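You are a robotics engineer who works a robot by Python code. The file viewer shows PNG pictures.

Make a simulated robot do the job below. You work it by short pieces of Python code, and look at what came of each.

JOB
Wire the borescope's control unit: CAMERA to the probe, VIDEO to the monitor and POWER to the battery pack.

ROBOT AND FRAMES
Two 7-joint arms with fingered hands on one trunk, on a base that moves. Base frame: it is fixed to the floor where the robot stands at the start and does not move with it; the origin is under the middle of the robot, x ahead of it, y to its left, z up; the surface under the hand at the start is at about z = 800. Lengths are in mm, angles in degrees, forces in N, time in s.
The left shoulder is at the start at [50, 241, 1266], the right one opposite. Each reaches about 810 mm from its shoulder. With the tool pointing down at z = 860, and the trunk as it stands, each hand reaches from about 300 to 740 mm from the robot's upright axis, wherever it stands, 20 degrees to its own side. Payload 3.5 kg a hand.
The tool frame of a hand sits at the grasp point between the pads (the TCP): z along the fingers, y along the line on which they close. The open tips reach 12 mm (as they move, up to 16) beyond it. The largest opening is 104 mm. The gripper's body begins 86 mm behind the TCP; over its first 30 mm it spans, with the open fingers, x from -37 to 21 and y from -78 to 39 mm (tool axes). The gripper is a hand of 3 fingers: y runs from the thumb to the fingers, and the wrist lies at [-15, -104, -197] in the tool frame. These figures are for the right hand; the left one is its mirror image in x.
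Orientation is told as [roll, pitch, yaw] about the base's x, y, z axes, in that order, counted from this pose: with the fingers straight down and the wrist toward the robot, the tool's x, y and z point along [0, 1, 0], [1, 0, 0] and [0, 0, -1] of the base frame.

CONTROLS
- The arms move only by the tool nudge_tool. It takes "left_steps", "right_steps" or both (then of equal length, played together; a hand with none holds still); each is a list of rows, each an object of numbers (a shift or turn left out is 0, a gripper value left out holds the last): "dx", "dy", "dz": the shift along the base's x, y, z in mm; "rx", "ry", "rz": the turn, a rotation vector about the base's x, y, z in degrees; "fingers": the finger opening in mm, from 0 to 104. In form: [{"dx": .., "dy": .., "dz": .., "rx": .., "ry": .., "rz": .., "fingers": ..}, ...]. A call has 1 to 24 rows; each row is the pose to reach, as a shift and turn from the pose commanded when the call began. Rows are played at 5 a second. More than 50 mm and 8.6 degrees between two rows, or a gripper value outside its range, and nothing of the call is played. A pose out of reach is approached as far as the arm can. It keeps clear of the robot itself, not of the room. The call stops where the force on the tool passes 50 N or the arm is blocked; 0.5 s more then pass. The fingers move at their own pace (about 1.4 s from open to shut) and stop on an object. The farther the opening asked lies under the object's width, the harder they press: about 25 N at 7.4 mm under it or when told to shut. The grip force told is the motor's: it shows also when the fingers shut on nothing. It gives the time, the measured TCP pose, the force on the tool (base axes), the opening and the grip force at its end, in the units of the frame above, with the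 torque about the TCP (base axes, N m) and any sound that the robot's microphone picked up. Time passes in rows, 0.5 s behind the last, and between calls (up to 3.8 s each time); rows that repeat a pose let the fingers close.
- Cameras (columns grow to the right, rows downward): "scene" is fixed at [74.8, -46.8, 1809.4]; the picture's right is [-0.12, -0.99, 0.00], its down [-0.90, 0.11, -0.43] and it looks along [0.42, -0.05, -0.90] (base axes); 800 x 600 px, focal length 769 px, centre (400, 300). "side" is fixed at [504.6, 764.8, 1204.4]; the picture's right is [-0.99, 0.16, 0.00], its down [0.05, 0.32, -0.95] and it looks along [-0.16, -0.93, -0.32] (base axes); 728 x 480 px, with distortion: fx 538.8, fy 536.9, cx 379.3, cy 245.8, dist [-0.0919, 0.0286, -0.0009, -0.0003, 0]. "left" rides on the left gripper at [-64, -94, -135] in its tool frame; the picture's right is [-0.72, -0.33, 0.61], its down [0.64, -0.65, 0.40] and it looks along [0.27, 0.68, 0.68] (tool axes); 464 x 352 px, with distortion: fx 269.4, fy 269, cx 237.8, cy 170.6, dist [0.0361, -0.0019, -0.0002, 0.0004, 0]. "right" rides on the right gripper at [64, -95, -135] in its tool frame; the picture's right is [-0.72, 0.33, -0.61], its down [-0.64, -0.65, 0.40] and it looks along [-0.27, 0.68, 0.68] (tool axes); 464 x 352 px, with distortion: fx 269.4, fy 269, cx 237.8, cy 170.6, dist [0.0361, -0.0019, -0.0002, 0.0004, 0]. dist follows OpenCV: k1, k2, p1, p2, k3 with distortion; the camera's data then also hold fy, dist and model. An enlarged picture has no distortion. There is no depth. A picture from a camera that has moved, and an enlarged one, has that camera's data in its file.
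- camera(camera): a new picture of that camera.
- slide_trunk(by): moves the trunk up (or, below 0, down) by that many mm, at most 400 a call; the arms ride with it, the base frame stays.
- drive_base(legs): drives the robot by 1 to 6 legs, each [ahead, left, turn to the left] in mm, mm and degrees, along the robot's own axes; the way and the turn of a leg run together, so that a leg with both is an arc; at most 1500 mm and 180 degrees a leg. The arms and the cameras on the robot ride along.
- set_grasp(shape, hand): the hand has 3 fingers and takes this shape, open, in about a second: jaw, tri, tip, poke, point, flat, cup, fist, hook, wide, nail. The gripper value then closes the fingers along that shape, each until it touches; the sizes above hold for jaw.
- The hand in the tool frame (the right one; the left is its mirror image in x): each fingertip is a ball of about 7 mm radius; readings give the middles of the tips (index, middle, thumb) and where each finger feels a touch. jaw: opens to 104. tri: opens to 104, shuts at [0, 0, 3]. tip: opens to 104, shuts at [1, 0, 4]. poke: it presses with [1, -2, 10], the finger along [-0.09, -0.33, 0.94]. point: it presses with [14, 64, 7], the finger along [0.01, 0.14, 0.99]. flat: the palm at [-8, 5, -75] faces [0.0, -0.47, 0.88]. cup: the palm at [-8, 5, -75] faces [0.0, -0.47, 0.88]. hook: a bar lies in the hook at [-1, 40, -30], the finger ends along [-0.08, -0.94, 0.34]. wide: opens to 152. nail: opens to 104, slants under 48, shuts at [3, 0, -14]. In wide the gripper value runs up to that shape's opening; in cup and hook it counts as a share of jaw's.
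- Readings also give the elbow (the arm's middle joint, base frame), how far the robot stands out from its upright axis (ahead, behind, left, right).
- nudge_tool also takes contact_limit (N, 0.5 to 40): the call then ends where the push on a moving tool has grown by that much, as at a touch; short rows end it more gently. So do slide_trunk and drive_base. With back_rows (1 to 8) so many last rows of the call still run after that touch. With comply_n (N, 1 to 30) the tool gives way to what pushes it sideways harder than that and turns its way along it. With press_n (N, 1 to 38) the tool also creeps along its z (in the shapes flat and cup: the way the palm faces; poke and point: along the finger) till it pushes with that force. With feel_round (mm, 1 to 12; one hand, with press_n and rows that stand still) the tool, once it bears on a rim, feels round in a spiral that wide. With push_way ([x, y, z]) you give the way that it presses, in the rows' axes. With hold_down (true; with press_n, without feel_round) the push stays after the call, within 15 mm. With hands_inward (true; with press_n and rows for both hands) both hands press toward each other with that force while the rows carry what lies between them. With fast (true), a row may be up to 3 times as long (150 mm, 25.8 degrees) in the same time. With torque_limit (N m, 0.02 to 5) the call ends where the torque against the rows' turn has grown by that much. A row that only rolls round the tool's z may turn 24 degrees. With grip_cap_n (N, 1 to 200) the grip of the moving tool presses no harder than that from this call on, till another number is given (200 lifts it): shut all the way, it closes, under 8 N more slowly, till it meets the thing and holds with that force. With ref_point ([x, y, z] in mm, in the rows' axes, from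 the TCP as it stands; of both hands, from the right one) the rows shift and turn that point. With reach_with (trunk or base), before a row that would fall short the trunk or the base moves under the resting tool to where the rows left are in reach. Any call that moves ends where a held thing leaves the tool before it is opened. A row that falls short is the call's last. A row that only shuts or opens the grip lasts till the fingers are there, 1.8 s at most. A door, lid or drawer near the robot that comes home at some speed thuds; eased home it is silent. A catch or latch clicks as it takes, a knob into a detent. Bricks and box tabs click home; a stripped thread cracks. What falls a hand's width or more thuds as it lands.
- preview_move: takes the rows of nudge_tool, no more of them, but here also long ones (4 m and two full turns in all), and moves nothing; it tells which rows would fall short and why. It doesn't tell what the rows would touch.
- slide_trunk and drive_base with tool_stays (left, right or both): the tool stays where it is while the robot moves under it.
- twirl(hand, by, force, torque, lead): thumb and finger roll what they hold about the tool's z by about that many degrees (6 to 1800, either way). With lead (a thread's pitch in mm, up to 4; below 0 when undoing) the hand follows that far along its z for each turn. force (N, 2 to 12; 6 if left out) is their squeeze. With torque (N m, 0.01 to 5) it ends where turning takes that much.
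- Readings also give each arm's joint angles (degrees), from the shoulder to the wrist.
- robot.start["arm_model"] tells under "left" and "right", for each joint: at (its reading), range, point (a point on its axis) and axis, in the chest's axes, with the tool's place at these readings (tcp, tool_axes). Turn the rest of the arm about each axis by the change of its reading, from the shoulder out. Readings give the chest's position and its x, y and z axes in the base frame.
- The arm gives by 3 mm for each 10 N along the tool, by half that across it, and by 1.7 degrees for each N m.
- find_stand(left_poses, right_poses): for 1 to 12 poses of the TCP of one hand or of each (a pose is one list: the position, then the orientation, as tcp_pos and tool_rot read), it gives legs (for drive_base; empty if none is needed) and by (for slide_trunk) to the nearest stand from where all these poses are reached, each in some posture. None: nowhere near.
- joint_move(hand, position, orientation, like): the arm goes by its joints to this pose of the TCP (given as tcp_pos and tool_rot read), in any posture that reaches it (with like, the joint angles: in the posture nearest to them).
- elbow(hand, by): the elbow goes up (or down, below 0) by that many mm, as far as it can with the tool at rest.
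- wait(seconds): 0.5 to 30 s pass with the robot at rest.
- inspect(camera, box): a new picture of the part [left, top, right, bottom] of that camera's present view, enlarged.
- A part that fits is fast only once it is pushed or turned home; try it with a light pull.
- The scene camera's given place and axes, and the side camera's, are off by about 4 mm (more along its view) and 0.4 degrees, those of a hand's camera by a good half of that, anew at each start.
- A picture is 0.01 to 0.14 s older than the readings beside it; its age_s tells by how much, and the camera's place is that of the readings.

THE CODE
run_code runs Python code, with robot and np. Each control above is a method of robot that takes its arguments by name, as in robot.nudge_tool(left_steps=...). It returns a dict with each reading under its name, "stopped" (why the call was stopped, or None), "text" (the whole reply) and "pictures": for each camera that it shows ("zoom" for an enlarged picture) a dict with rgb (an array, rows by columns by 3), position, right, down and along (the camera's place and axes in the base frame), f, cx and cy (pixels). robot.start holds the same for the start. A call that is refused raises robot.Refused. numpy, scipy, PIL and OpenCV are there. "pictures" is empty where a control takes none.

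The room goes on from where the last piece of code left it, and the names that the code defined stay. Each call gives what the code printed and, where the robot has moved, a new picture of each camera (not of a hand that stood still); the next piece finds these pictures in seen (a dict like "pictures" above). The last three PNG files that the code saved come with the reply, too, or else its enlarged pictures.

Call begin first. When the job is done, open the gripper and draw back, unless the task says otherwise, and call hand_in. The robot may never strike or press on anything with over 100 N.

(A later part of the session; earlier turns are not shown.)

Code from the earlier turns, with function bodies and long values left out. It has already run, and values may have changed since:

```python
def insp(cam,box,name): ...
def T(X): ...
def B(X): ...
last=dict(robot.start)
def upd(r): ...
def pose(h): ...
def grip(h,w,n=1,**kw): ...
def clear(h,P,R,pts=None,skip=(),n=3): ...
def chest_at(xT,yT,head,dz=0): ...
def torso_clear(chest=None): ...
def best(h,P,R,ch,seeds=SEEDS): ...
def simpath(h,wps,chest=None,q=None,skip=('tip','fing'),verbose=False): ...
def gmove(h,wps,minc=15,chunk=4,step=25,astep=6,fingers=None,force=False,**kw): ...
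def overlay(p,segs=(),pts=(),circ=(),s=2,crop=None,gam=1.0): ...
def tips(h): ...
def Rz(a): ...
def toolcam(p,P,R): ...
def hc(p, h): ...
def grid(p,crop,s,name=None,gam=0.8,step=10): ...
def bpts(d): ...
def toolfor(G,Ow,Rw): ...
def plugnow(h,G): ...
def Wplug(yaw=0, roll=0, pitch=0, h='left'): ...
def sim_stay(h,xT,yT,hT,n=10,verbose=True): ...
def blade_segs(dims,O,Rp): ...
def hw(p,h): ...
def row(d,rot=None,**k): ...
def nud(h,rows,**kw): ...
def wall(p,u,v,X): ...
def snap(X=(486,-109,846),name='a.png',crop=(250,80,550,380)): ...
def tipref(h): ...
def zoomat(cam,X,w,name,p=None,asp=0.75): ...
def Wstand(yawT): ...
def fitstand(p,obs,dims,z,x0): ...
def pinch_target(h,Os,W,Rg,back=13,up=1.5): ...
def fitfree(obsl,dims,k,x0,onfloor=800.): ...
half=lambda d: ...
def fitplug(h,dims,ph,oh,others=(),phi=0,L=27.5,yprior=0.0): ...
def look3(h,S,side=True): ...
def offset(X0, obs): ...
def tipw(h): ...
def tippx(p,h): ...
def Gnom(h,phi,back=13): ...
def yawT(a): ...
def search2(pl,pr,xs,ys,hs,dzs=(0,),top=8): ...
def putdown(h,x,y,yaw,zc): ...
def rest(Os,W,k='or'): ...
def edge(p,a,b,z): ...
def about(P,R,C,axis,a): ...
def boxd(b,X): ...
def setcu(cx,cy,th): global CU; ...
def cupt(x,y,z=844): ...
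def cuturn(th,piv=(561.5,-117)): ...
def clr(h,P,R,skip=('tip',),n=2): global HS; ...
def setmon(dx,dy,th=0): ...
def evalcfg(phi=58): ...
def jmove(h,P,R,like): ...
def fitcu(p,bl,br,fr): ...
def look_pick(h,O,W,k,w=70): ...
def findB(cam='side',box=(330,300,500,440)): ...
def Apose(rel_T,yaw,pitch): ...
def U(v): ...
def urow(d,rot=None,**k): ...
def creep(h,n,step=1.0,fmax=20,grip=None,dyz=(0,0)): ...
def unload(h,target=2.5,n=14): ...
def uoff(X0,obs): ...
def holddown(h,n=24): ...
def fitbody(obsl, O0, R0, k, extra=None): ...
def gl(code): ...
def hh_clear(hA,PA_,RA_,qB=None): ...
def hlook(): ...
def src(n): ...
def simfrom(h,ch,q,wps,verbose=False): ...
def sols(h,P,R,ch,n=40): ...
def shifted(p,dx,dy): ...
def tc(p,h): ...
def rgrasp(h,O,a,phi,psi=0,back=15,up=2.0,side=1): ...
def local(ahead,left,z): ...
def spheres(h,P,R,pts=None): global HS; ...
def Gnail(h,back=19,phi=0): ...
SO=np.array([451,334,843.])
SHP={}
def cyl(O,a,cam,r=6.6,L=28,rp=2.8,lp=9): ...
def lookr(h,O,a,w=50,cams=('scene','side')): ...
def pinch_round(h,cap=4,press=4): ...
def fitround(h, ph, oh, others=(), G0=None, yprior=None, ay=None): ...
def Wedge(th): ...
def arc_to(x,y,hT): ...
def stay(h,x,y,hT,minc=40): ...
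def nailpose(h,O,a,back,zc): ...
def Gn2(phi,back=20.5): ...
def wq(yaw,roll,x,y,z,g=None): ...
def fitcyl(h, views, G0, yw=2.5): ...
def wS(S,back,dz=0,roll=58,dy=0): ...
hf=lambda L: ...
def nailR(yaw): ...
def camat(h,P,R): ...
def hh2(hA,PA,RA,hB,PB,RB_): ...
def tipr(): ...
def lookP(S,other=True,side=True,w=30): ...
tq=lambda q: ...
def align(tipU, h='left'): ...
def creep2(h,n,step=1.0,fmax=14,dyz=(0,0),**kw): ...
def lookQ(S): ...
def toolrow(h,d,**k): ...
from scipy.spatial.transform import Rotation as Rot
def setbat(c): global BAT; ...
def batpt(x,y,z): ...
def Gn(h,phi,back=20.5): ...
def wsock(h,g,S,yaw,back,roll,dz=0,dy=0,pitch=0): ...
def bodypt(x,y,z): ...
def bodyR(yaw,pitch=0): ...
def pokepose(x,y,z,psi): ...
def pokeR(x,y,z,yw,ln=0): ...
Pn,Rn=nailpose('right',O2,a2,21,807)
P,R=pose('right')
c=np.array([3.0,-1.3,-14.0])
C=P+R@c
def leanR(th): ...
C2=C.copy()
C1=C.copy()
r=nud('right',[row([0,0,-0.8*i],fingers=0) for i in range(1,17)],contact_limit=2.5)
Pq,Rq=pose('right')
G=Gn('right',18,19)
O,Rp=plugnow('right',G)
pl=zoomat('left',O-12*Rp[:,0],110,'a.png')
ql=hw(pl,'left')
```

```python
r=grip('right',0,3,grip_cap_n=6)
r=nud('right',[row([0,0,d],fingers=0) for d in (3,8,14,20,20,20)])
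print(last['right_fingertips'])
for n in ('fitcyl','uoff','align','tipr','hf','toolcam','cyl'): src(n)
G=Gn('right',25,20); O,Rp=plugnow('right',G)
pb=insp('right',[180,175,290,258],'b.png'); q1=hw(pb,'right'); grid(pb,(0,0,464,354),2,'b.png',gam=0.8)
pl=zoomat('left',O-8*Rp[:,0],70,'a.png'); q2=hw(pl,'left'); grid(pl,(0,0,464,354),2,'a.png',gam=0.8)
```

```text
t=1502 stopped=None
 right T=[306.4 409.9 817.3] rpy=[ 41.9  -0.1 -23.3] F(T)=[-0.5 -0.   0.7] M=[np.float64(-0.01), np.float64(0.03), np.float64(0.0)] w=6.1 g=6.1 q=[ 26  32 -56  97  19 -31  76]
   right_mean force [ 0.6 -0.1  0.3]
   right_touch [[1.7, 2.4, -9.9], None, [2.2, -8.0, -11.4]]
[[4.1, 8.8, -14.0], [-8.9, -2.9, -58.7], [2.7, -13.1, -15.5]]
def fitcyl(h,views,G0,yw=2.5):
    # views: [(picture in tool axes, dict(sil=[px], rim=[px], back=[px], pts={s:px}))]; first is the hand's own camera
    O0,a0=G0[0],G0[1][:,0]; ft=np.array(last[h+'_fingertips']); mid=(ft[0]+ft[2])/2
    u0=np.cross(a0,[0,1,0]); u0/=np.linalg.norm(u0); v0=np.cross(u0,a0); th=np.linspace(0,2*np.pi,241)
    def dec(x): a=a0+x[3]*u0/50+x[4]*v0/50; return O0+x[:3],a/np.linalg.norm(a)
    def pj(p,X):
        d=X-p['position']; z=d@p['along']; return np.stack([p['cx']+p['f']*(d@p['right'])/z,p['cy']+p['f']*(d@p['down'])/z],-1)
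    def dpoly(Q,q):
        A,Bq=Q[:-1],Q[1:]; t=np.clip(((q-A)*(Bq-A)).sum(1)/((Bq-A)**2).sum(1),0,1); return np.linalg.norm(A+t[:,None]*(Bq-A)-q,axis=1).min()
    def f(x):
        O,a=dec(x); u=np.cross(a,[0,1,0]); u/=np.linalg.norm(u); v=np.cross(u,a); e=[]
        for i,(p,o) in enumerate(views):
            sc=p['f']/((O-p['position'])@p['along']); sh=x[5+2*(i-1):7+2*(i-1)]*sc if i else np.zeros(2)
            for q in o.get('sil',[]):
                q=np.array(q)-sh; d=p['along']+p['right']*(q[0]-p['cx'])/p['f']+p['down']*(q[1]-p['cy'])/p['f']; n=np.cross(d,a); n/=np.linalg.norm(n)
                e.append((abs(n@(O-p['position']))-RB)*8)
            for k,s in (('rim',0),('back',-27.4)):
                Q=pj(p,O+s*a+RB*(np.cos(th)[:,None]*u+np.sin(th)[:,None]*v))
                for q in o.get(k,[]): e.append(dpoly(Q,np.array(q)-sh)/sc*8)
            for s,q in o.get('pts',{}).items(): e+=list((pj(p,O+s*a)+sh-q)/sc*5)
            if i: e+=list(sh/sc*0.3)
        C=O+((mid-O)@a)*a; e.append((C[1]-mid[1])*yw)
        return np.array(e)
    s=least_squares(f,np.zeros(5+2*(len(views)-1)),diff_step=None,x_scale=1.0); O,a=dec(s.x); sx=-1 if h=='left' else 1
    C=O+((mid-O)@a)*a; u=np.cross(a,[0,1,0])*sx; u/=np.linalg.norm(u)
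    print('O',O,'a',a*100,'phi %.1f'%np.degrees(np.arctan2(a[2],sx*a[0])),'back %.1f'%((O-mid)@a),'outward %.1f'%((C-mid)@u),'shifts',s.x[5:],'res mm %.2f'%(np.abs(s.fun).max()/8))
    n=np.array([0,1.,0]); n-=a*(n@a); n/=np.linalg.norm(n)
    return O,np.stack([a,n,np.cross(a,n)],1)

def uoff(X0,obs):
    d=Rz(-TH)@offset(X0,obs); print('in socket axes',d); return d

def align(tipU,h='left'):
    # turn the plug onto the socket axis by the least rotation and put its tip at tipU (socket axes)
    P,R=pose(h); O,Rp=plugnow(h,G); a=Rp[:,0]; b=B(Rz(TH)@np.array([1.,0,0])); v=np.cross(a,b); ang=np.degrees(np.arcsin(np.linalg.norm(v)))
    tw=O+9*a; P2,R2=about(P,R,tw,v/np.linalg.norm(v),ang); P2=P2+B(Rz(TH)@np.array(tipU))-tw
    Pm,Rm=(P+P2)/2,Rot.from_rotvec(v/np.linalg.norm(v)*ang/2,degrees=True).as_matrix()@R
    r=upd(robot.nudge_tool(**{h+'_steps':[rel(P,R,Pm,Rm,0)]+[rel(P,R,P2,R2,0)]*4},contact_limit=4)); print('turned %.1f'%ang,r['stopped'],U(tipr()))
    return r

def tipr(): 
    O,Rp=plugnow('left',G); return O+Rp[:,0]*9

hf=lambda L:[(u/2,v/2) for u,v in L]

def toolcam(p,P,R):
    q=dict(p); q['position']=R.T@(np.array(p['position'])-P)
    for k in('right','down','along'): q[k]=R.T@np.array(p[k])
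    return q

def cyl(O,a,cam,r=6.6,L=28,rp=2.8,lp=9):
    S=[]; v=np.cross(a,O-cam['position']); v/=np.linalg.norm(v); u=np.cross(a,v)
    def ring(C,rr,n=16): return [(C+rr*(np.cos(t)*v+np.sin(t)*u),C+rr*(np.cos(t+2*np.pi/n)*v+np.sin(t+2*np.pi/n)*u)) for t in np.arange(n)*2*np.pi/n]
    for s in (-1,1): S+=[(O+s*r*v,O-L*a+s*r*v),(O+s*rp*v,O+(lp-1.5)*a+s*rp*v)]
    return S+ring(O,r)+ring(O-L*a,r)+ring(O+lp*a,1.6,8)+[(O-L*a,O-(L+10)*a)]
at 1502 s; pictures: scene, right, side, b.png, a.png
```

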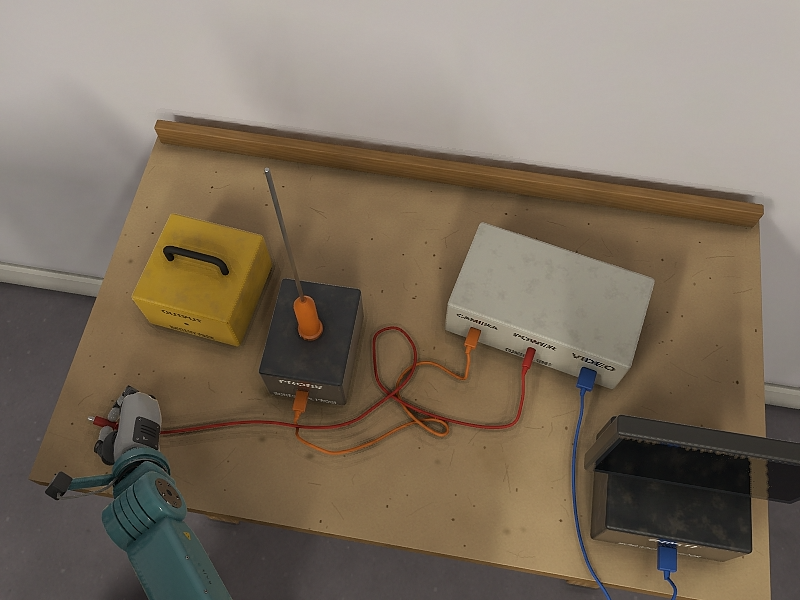

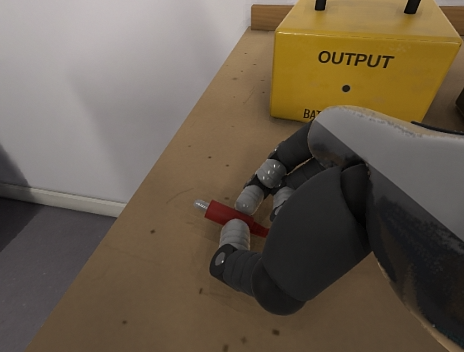

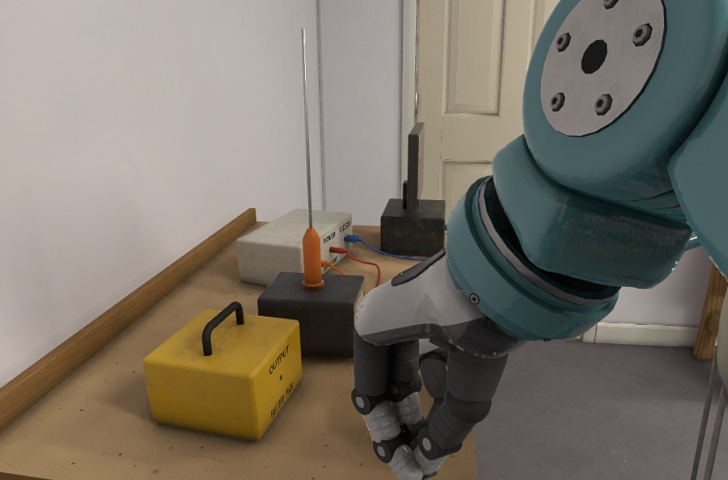

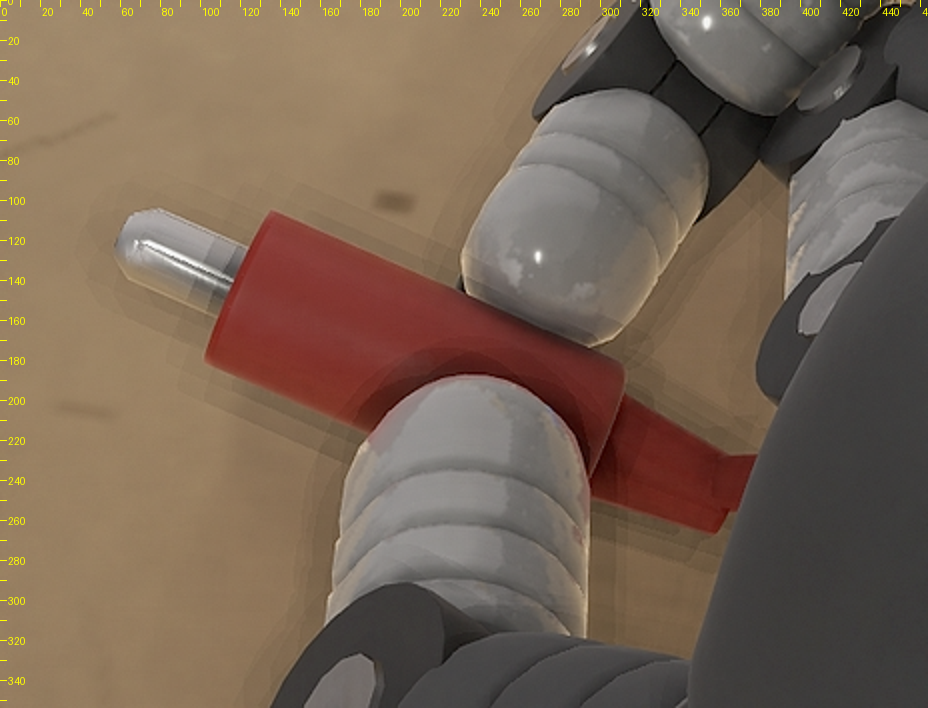

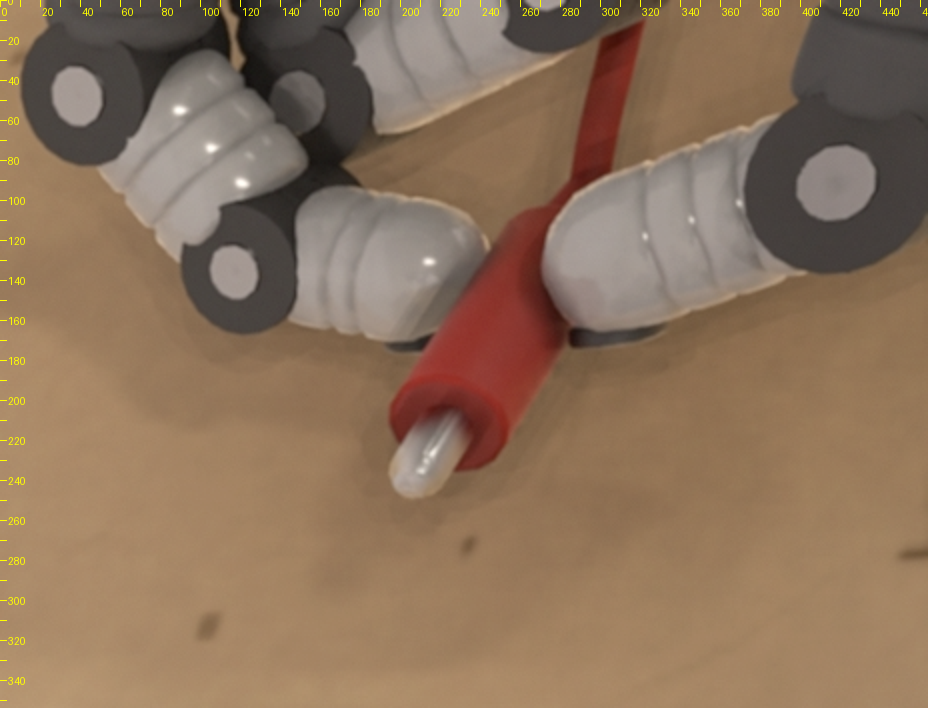

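```python
r=grip('right',0,1,grip_cap_n=4.5)
P,R=pose('right')
v1=dict(sil=hf([(280,213),(450,287),(610,360),(210,362),(350,423)]),rim=hf([(272,211),(237,280),(205,355)]),back=hf([(626,375),(612,430),(592,478)]),pts={9:np.array([123,231])/2})
v2=dict(sil=hf([(420,355),(500,245),(520,410),(555,355)]),rim=hf([(390,410),(440,375),(505,420),(470,468)]),pts={9:np.array([413,474])/2})
G=fitcyl('right',[(toolcam(q1,P,R),v1),(toolcam(q2,P,R),v2)],G)
TH=-6.35
def tipr(h='right'):
    O,Rp=plugnow(h,G); return O+Rp[:,0]*9
def ws(back,roll=40,dz=0,dy=0,yaw=None): return wsock('right',G,SO,TH if yaw is None else yaw,back,roll,dz,dy)
Pa,Ra=toolfor(G,B([350,375,835]),Wplug(45,55,0,'right'))
print(simpath('right',[(Pa,Ra)]))
SHP['right']='nail'
for st in [(-90,540,-18),(-70,550,-22),(-60,520,-20)]:
    ch=chest_at(st[0],st[1],st[2]-16.6,last['chest position'][2]-1267.5)
    print(st,torso_clear(ch),[best('right',*p_,ch)[1:] for p_ in [(Pa,Ra),ws(60,40),ws(1,40)]],best('left',B(batpt(-47,50,901)),yawT(-60),ch)[1:])
```

```text
O [21.6 -4.1 -4.2] a [92.5 -3.8 37.8] phi 22.2 back 20.9 outward 2.9 shifts [-1.2  0.1] res mm 0.61
(('hand/table', 66), ('fing/table', 10), np.float64(0.0), array([ 38,  20, -47,  86,  35, -79,  96]))
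(-90, 540, -18) (189.07287242959012, 'table') [(array([ 64,  26, -90,  87,  57, -60, 109]), ('fore/probe', 145), 152), (array([ 46,  23, -64,  87,  42, -71, 150]), ('fore/probe', 143), 125), (array([ 52,  14, -62,  69,  46, -68, 141]), ('fore/phandle', 115), 104)] (array([ 55,   9, -48,  67,  42, -62,  -3]), ('upper/scam', 95), 94)
(-70, 550, -22) (174.43771632889303, 'table') [(array([ 64,  25, -90,  88,  56, -60, 107]), ('fore/probe', 145), 145), (array([ 46,  21, -65,  88,  42, -72, 148]), ('fore/probe', 143), 119), (array([ 52,  13, -63,  70,  46, -68, 139]), ('fore/phandle', 115), 98)] (array([ 46,   8, -37,  78,  32, -69,  -3]), ('upper/scam', 93), 81)
(-60, 520, -20) (161.2713109781347, 'table') [(array([ 63,  25, -91,  93,  52, -62, 114]), ('fore/probe', 145), 131), (array([ 44,  22, -66,  93,  39, -74, 154]), ('fore/probe', 143), 110), (array([ 50,  14, -64,  76,  43, -70, 146]), ('fore/phandle', 115), 99)] (array([ 43,  11, -37,  83,  33, -71,  -3]), ('upper/scam', 105), 84)
at 1503 s; pictures: scene, side
```

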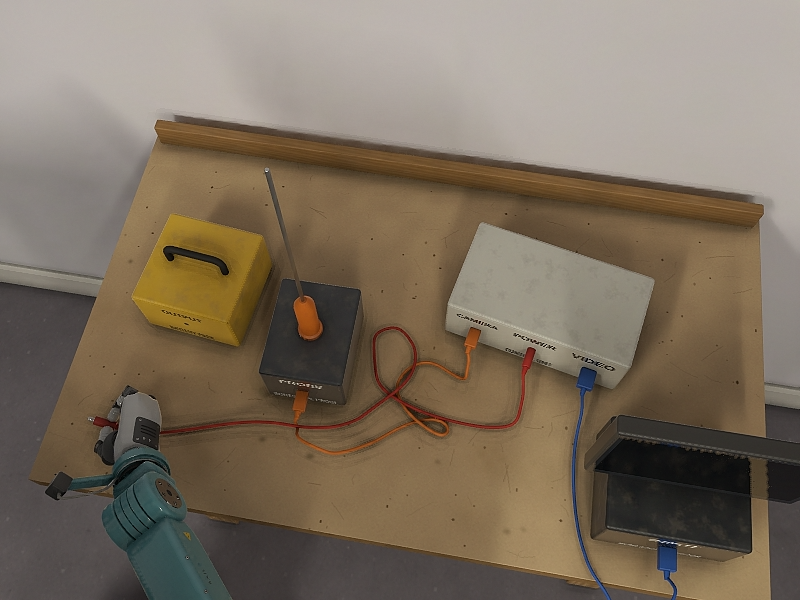

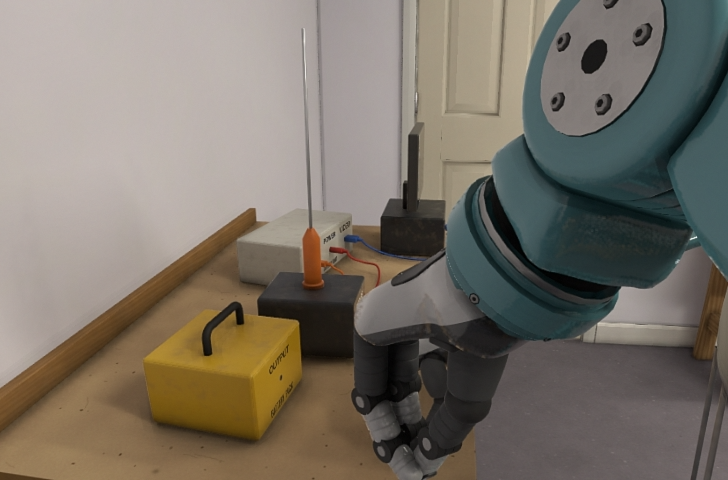

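```python
SHP.clear()
Pa,Ra=toolfor(G,B([355,375,842]),Wplug(45,55,0,'right'))
r=gmove('right',[(Pa,Ra)],minc=30,step=8,astep=4,fingers=0,chunk=8); print(last.get('right_touch'))
r=stay('right',-80,545,-20,minc=15)
r=gmove('right',[ws(60,40,dz=6,dy=10,yaw=15),ws(40,40,dz=0)],minc=20,step=8,astep=4,fingers=0,chunk=8); print(last.get('right_touch'),last['right_width'])
O,Rp=plugnow('right',G)
pb=insp('right',[130,140,290,262],'b.png'); q1=hw(pb,'right'); overlay(q1,cyl(O,Rp[:,0],q1,r=5.9,L=27.4),circ=[(B(SO),2.8)],gam=0.8).save('b.png')
```

```text
sim (('hand/table', 67), ('fing/table', 17), np.float64(0.0), array([ 39,  20, -47,  86,  36, -80,  96]))
t=1507 stopped=None
 right T=[336.9 362.5 831.1] rpy=[ 20.9  34.9 -64.2] F(T)=[0.  0.5 0.2] M=[np.float64(0.02), np.float64(-0.01), np.float64(0.02)] w=5.5 g=4.6 q=[ 39  21 -47  86  36 -80  96]
 clear [('fing/table', 19), ('tip/table', 31), ('fing/bat', 62)] elbow [  53.4  143.6 1028.5]
[[1.9, 3.6, -10.5], None, [3.2, -8.0, -12.6]]
[[54.464942722333966, 71.70672987708781, -14.400000000000002]] {'left': ('fore/scam', -29), 'torso': ('table', 181)}
NOT DRIVEN
sim (('hand/probe', 32), ('fing/table', 12), np.float64(0.4), array([ 35,  12, -34,  81,  26, -80, 139]))
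t=1511 stopped=None
 right T=[393.8 348.8 833.1] rpy=[  19.1   50.2 -116.8] F(T)=[-0.2 -1.1  0. ] M=[np.float64(-0.01), np.float64(-0.03), np.float64(-0.03)] w=5.5 g=4.4 q=[ 35  12 -34  80  26 -80 139]
 clear [('fing/table', 12), ('tip/table', 28), ('fing/probe', 52)] elbow [  46.1  181.6 1008.9]
[[2.2, 3.5, -10.2], None, [3.7, -7.3, -12.2]] 5.5
at 1511 s; pictures: scene, right, side, b.png
```

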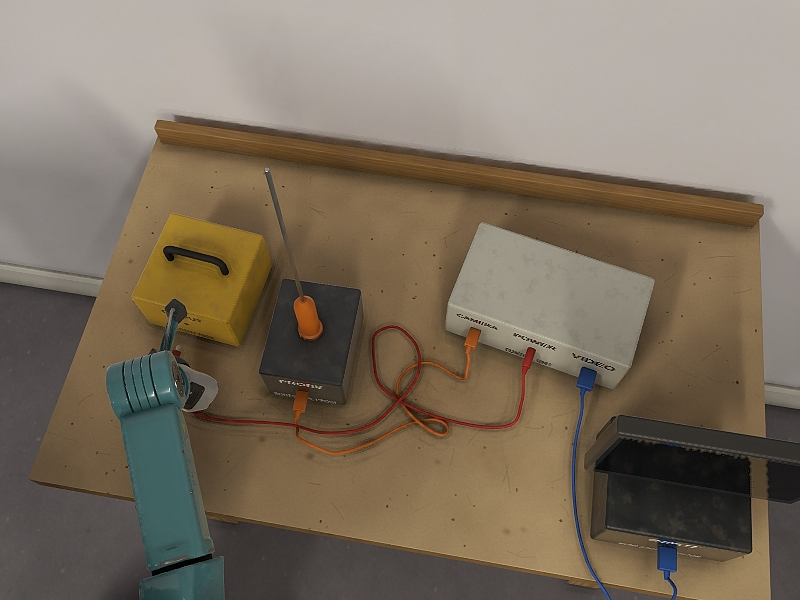

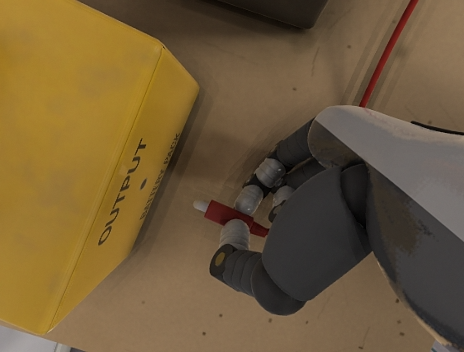

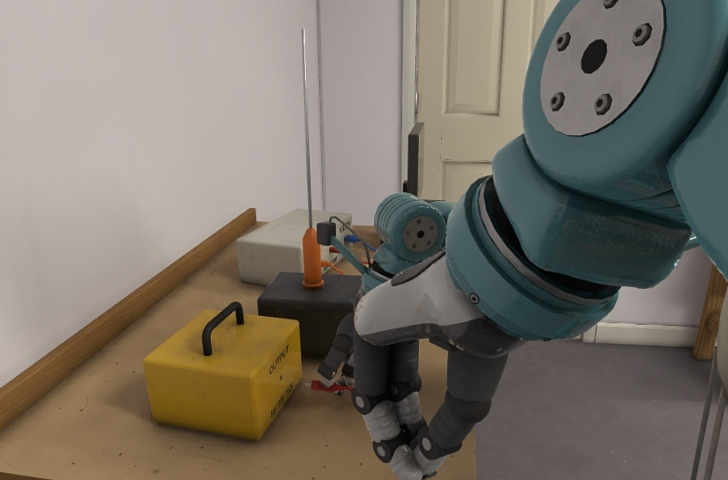

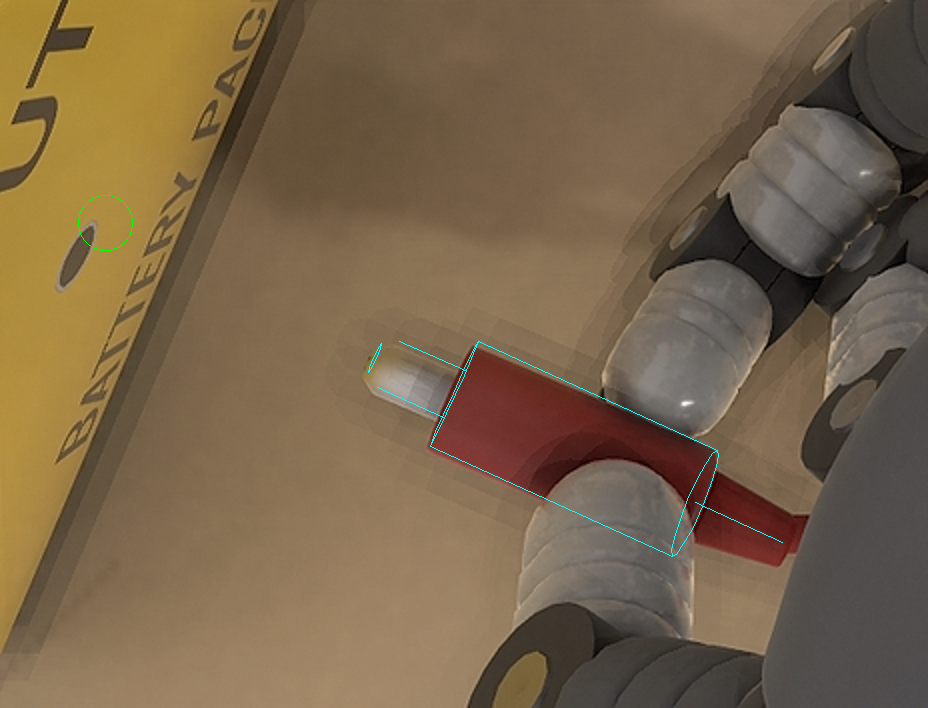

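```python
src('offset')
pc=zoomat('side',B(SO)-B(Rz(TH)@np.array([25,0,0])),55,'c.png'); overlay(pc,cyl(O,Rp[:,0],pc,r=5.9,L=27.4),circ=[(B(SO),2.8)],s=1,gam=0.8).save('c.png')
SHP['left']='jaw'
ch=(np.array(last['chest position']),np.array(last['chest axes']).T)
for yw in (-30,-45,-60,-75):
    for ln in (0,12):
        Rl=yawT(yw)@Rot.from_euler('x',-ln,degrees=True).as_matrix()
        Pl=B(batpt(-48,52,901)); print(yw,ln,best('left',Pl,Rl,ch)[1:],clear('left',Pl,Rl,skip=('tip',),n=2),hh2('left',Pl,Rl,'right',*ws(1,40)), T(Pl+Rl@np.array([-64,-94,-135])))
SHP.clear()
```

```text
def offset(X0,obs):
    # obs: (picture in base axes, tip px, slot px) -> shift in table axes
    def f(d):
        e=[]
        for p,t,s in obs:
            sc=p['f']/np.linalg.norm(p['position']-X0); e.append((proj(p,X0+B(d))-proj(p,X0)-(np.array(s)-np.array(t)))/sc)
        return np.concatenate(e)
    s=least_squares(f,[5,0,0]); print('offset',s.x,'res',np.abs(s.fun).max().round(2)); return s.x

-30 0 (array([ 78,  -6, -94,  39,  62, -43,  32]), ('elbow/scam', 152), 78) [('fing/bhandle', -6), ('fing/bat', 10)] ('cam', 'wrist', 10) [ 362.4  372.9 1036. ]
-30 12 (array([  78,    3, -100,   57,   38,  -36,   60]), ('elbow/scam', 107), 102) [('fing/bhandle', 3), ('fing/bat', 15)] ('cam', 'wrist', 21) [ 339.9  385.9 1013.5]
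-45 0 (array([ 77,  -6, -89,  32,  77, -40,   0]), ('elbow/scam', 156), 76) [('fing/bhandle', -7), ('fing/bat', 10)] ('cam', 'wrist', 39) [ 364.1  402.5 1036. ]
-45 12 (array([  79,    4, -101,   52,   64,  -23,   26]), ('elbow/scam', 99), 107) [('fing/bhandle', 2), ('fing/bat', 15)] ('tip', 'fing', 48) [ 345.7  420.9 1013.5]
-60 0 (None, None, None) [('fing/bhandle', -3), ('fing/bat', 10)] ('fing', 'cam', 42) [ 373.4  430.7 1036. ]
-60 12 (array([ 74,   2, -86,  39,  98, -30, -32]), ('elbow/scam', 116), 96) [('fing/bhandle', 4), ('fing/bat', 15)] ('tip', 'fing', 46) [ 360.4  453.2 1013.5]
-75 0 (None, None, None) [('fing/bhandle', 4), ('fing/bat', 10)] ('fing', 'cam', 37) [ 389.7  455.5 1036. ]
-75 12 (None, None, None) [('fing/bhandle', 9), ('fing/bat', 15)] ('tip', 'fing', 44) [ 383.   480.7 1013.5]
at 1511 s; pictures: c.png
```

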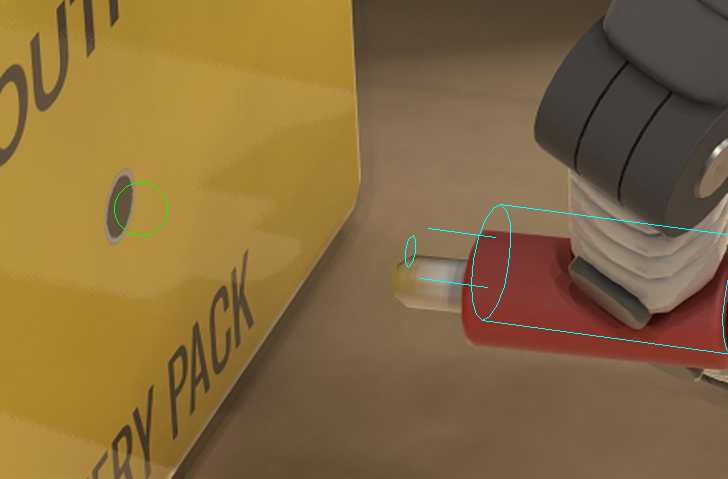

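```python
d=uoff(tipr(),[(q1,(369/2,360/2),(77/2,257/2)),(pc,(398,280),(120,206))])
HU=U(tipr())+d; print('hole U',HU,'SO U',U(B(SO)))
Rl=yawT(-52)@Rot.from_euler('x',-14,degrees=True).as_matrix(); Pl=B(batpt(-49,52,901))
print(hh2('left',Pl,Rl,'right',*ws(1,40)),clear('left',Pl,Rl,skip=('tip',),n=3))
r=gmove('left',[(B([390,500,985]),Rl),(Pl+B([-5,5,50]),Rl),(Pl+B([0,0,14]),Rl)],minc=15)
print(last['left_fingertips'],[T(c) for c,_ in tips('left')],last.get('right_touch'))
```

```text
offset [30.4 -2.3  5.1] res 0.11
in socket axes [30.5  1.1  5.1]
hole U [410.8 384.2 848.4] SO U [411.3 381.8 843. ]
('tip', 'fing', 47) [('fing/bhandle', 5), ('fing/bat', 16), ('hand/bhandle', 63)]
sim (('fore/scam', 45), ('fing/bhandle', 8), np.float64(0.0), array([ 62,   3, -58,  53,  54, -39, -11]))
t=1516 stopped=None
 left T=[474.  381.9 914.5] rpy=[  0.  -14.  -68.5] F(T)=[-0.2 -0.2  1.2] M=[np.float64(0.01), np.float64(-0.02), np.float64(0.0)] w=0.1 g=19.9 q=[ 61   3 -57  54  53 -40 -10]
 clear [('fing/bhandle', 10), ('tip/bat', 16), ('tip/bhandle', 22)] elbow [ 182.1  694.1 1098. ]
[[-3.8, 7.9, 4.0], [9.7, 0.4, 3.5], [1.1, 0.0, 1.2]] [array([476.4, 372.8, 912.5]), array([482.4, 387. , 911.2]), array([475.1, 382.4, 913.3])] [[1.7, 3.3, -9.8], None, [2.8, -8.6, -12.4]]
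at 1516 s; pictures: scene, left, side
```

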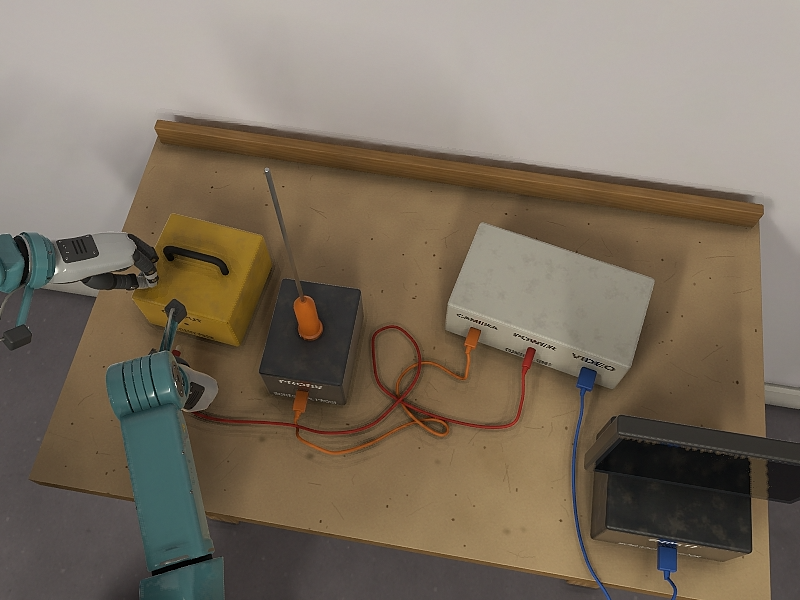

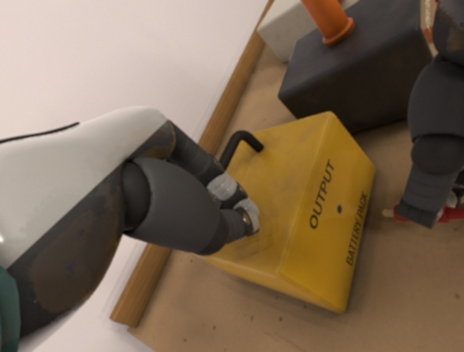

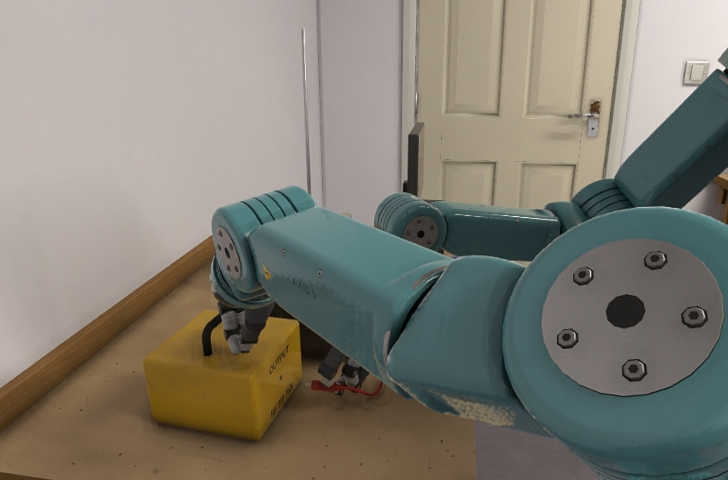

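```python
r=align(HU-np.array([10,0,0]),'right'); print(last.get('right_touch'))
def look3(w=34):
    global q1,q2,q3
    O,Rp=plugnow('right',G); a=Rp[:,0]
    p1=insp('right',[165,170,255,239],'a.png'); q1=hw(p1,'right'); grid(p1,(0,0,464,354),2,'a.png',gam=0.7)
    p2=zoomat('left',O+2*a,62,'b.png'); q2=hw(p2,'left'); grid(p2,(0,0,464,354),2,'b.png',gam=0.7)
    q3=zoomat('side',O-2*a,w,'c.png'); grid(q3,(0,0,728,480),1,'c.png',gam=0.7,step=25)
look3()
```

```text
turned 0.3 None [400.9 382.9 847.5]
[[2.2, 2.2, -9.7], None, [3.4, -8.1, -11.9]]
at 1518 s; pictures: scene, right, side, a.png, b.png, c.png
```

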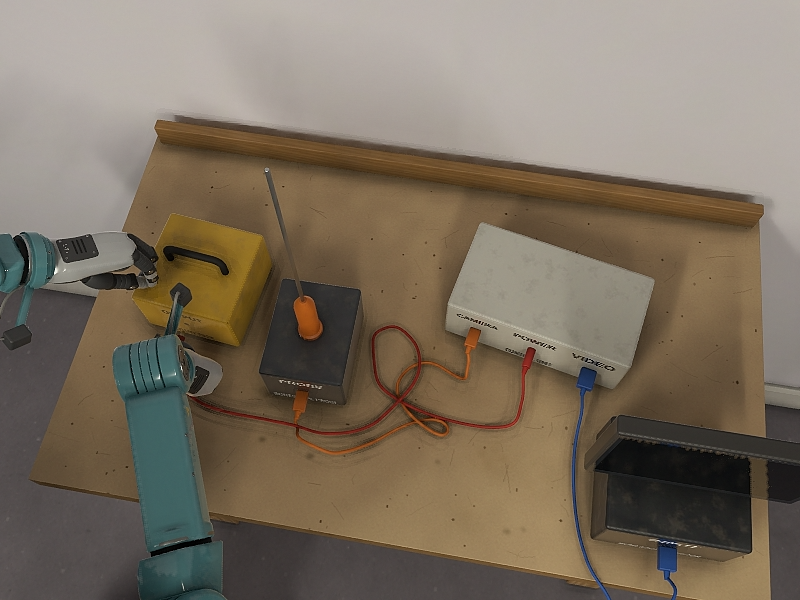

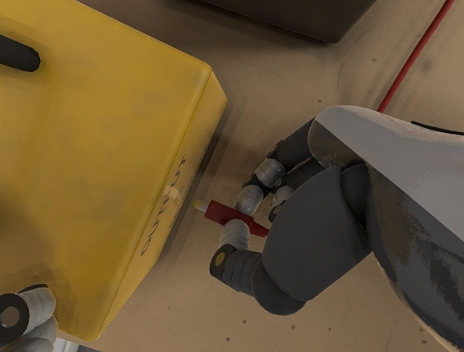

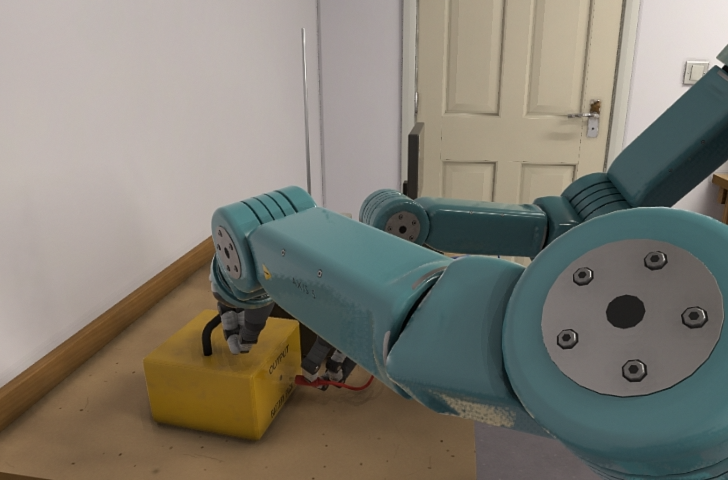

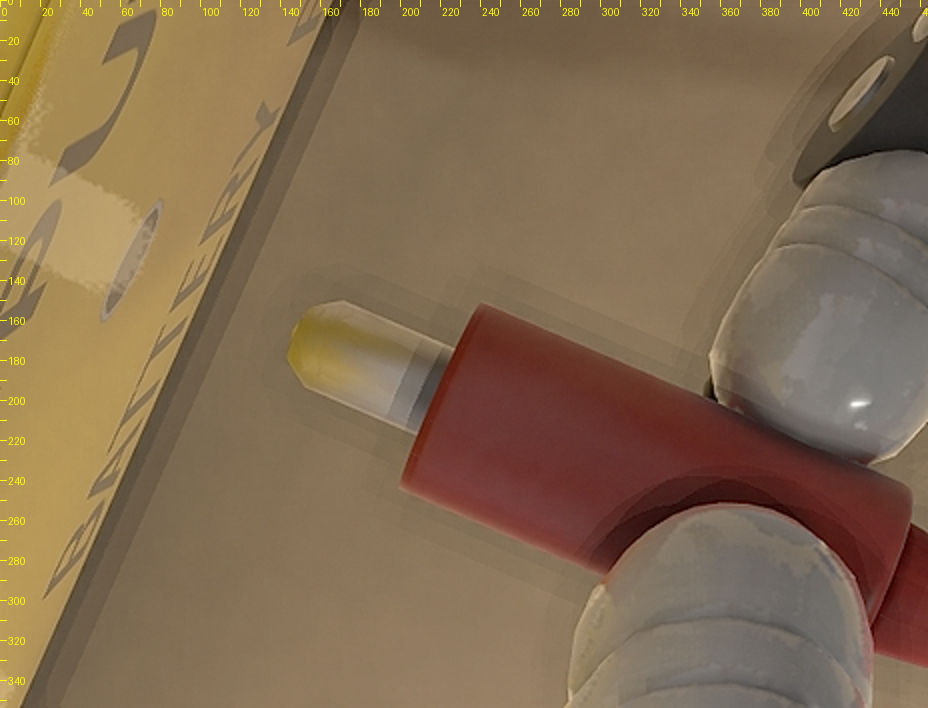

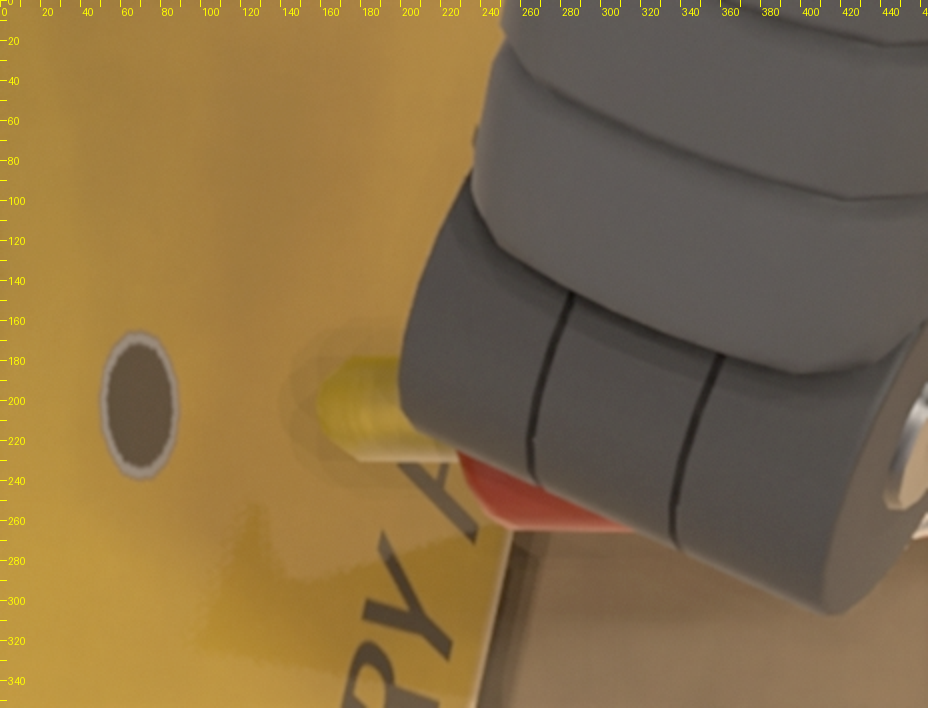

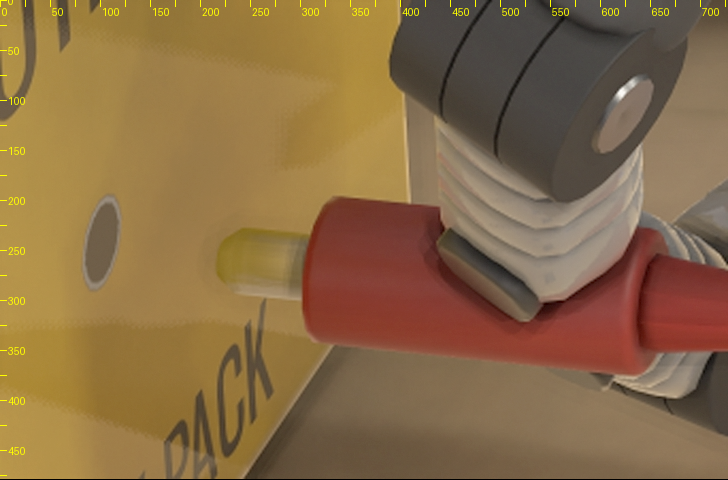

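```python
P,R=pose('right')
v1=dict(sil=hf([(500,310),(700,393),(890,474),(410,491),(600,572)]),rim=hf([(482,304),(440,395),(401,485)]),back=hf([(912,497),(895,570),(872,622)]),pts={9:np.array([292,342])/2})
v2=dict(sil=hf([(520,530),(610,530)]),rim=hf([(462,470),(500,525)]),pts={9:np.array([327,407])/2})
v3=dict(sil=[(345,198),(430,207),(335,343),(600,372)],rim=[(302,280),(320,208),(315,337)],pts={9:np.array([222,259])})
G=fitcyl('right',[(toolcam(q1,P,R),v1),(toolcam(q2,P,R),v2),(toolcam(q3,P,R),v3)],G)
O,Rp=plugnow('right',G); print('axis U',U(Rp[:,0]*100))
d=uoff(tipr(),[(q1,(146,171),(65.5,130.5)),(q2,(163.5,203.5),(69.5,202.5)),(q3,(222,259),(102,243))])
HU=U(tipr())+d; print(HU)
```

```text
O [21.3 -4.4 -3.5] a [91.1 -5.4 40.9] phi 24.2 back 21.0 outward 2.9 shifts [-1.   1.7 -0.8  2. ] res mm 0.36
axis U [99.9  3.7 -0.7]
offset [10.5 -1.4 -0.4] res 0.18
in socket axes [10.6 -0.3 -0.4]
[411.5 383.7 846.8]
at 1518 s; pictures: none, as the robot has not moved
```

```python
Pl2=B(batpt(-49,40,901)); print(hh2('left',Pl2,Rl,'right',*ws(1,40)),clear('left',Pl2,Rl,skip=('tip',),n=3))
r=gmove('left',[(Pl2+B([0,0,12]),Rl)],minc=15,step=6,contact_limit=3)
r=holddown('left',22)
print(last.get('right_touch'))
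r=align(U(tipr())+np.array([7.5,-0.3,-0.4]),'right'); print(last.get('right_touch'))
look3()
```

```text
('tip', 'fing', 41) [('fing/bhandle', 5), ('fing/bat', 16), ('hand/bhandle', 61)]
sim (('hand/bhandle', 70), ('fing/bhandle', 8), np.float64(0.0), array([ 62,   0, -57,  50,  53, -39, -11]))
t=1519 stopped=None
 left T=[473.7 369.5 912.1] rpy=[  0.1 -14.  -68.5] F(T)=[-0.1 -0.3  1.2] M=[np.float64(0.02), np.float64(0.0), np.float64(0.01)] w=0.1 g=19.9 q=[ 62   0 -57  50  53 -39 -10]
 clear [('fing/bhandle', 9), ('tip/bat', 14), ('tip/bhandle', 20)] elbow [ 182.   682.  1100.9]
t=1521 stopped=stopped in row 10 (left hand): the force on the tool changed by as much as was asked; the commanded pose now lies on the row's line, as far along as the tool got
 left T=[472.9 367.8 900.8] rpy=[  0.  -14.  -68.5] F(T)=[ 0.4 -0.4  0.3] M=[np.float64(0.0), np.float64(-0.02), np.float64(0.01)] w=0.1 g=20.5 q=[ 61   0 -57  48  53 -37 -12]
t=1524 stopped=None
 left T=[474.2 366.2 900.8] rpy=[  0.1 -14.5 -68.5] F(T)=[-7.1  7.8 20.4] M=[np.float64(0.07), np.float64(0.1), np.float64(-0.04)] w=0.1 g=20.1 q=[ 61  -2 -57  46  55 -36 -14]
   left_mean force [-7.2  7.6 19. ]
   left_touch [None, None, [0.3, -0.2, 6.3]]
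[[2.3, 3.8, -10.8], None, [2.5, -6.6, -11.7]]
turned 2.3 None [409.5 385.6 847.8]
[[1.9, 3.6, -11.2], None, [2.8, -7.4, -12.1]]
at 1526 s; pictures: scene, right, left, side, a.png, b.png, c.png
```

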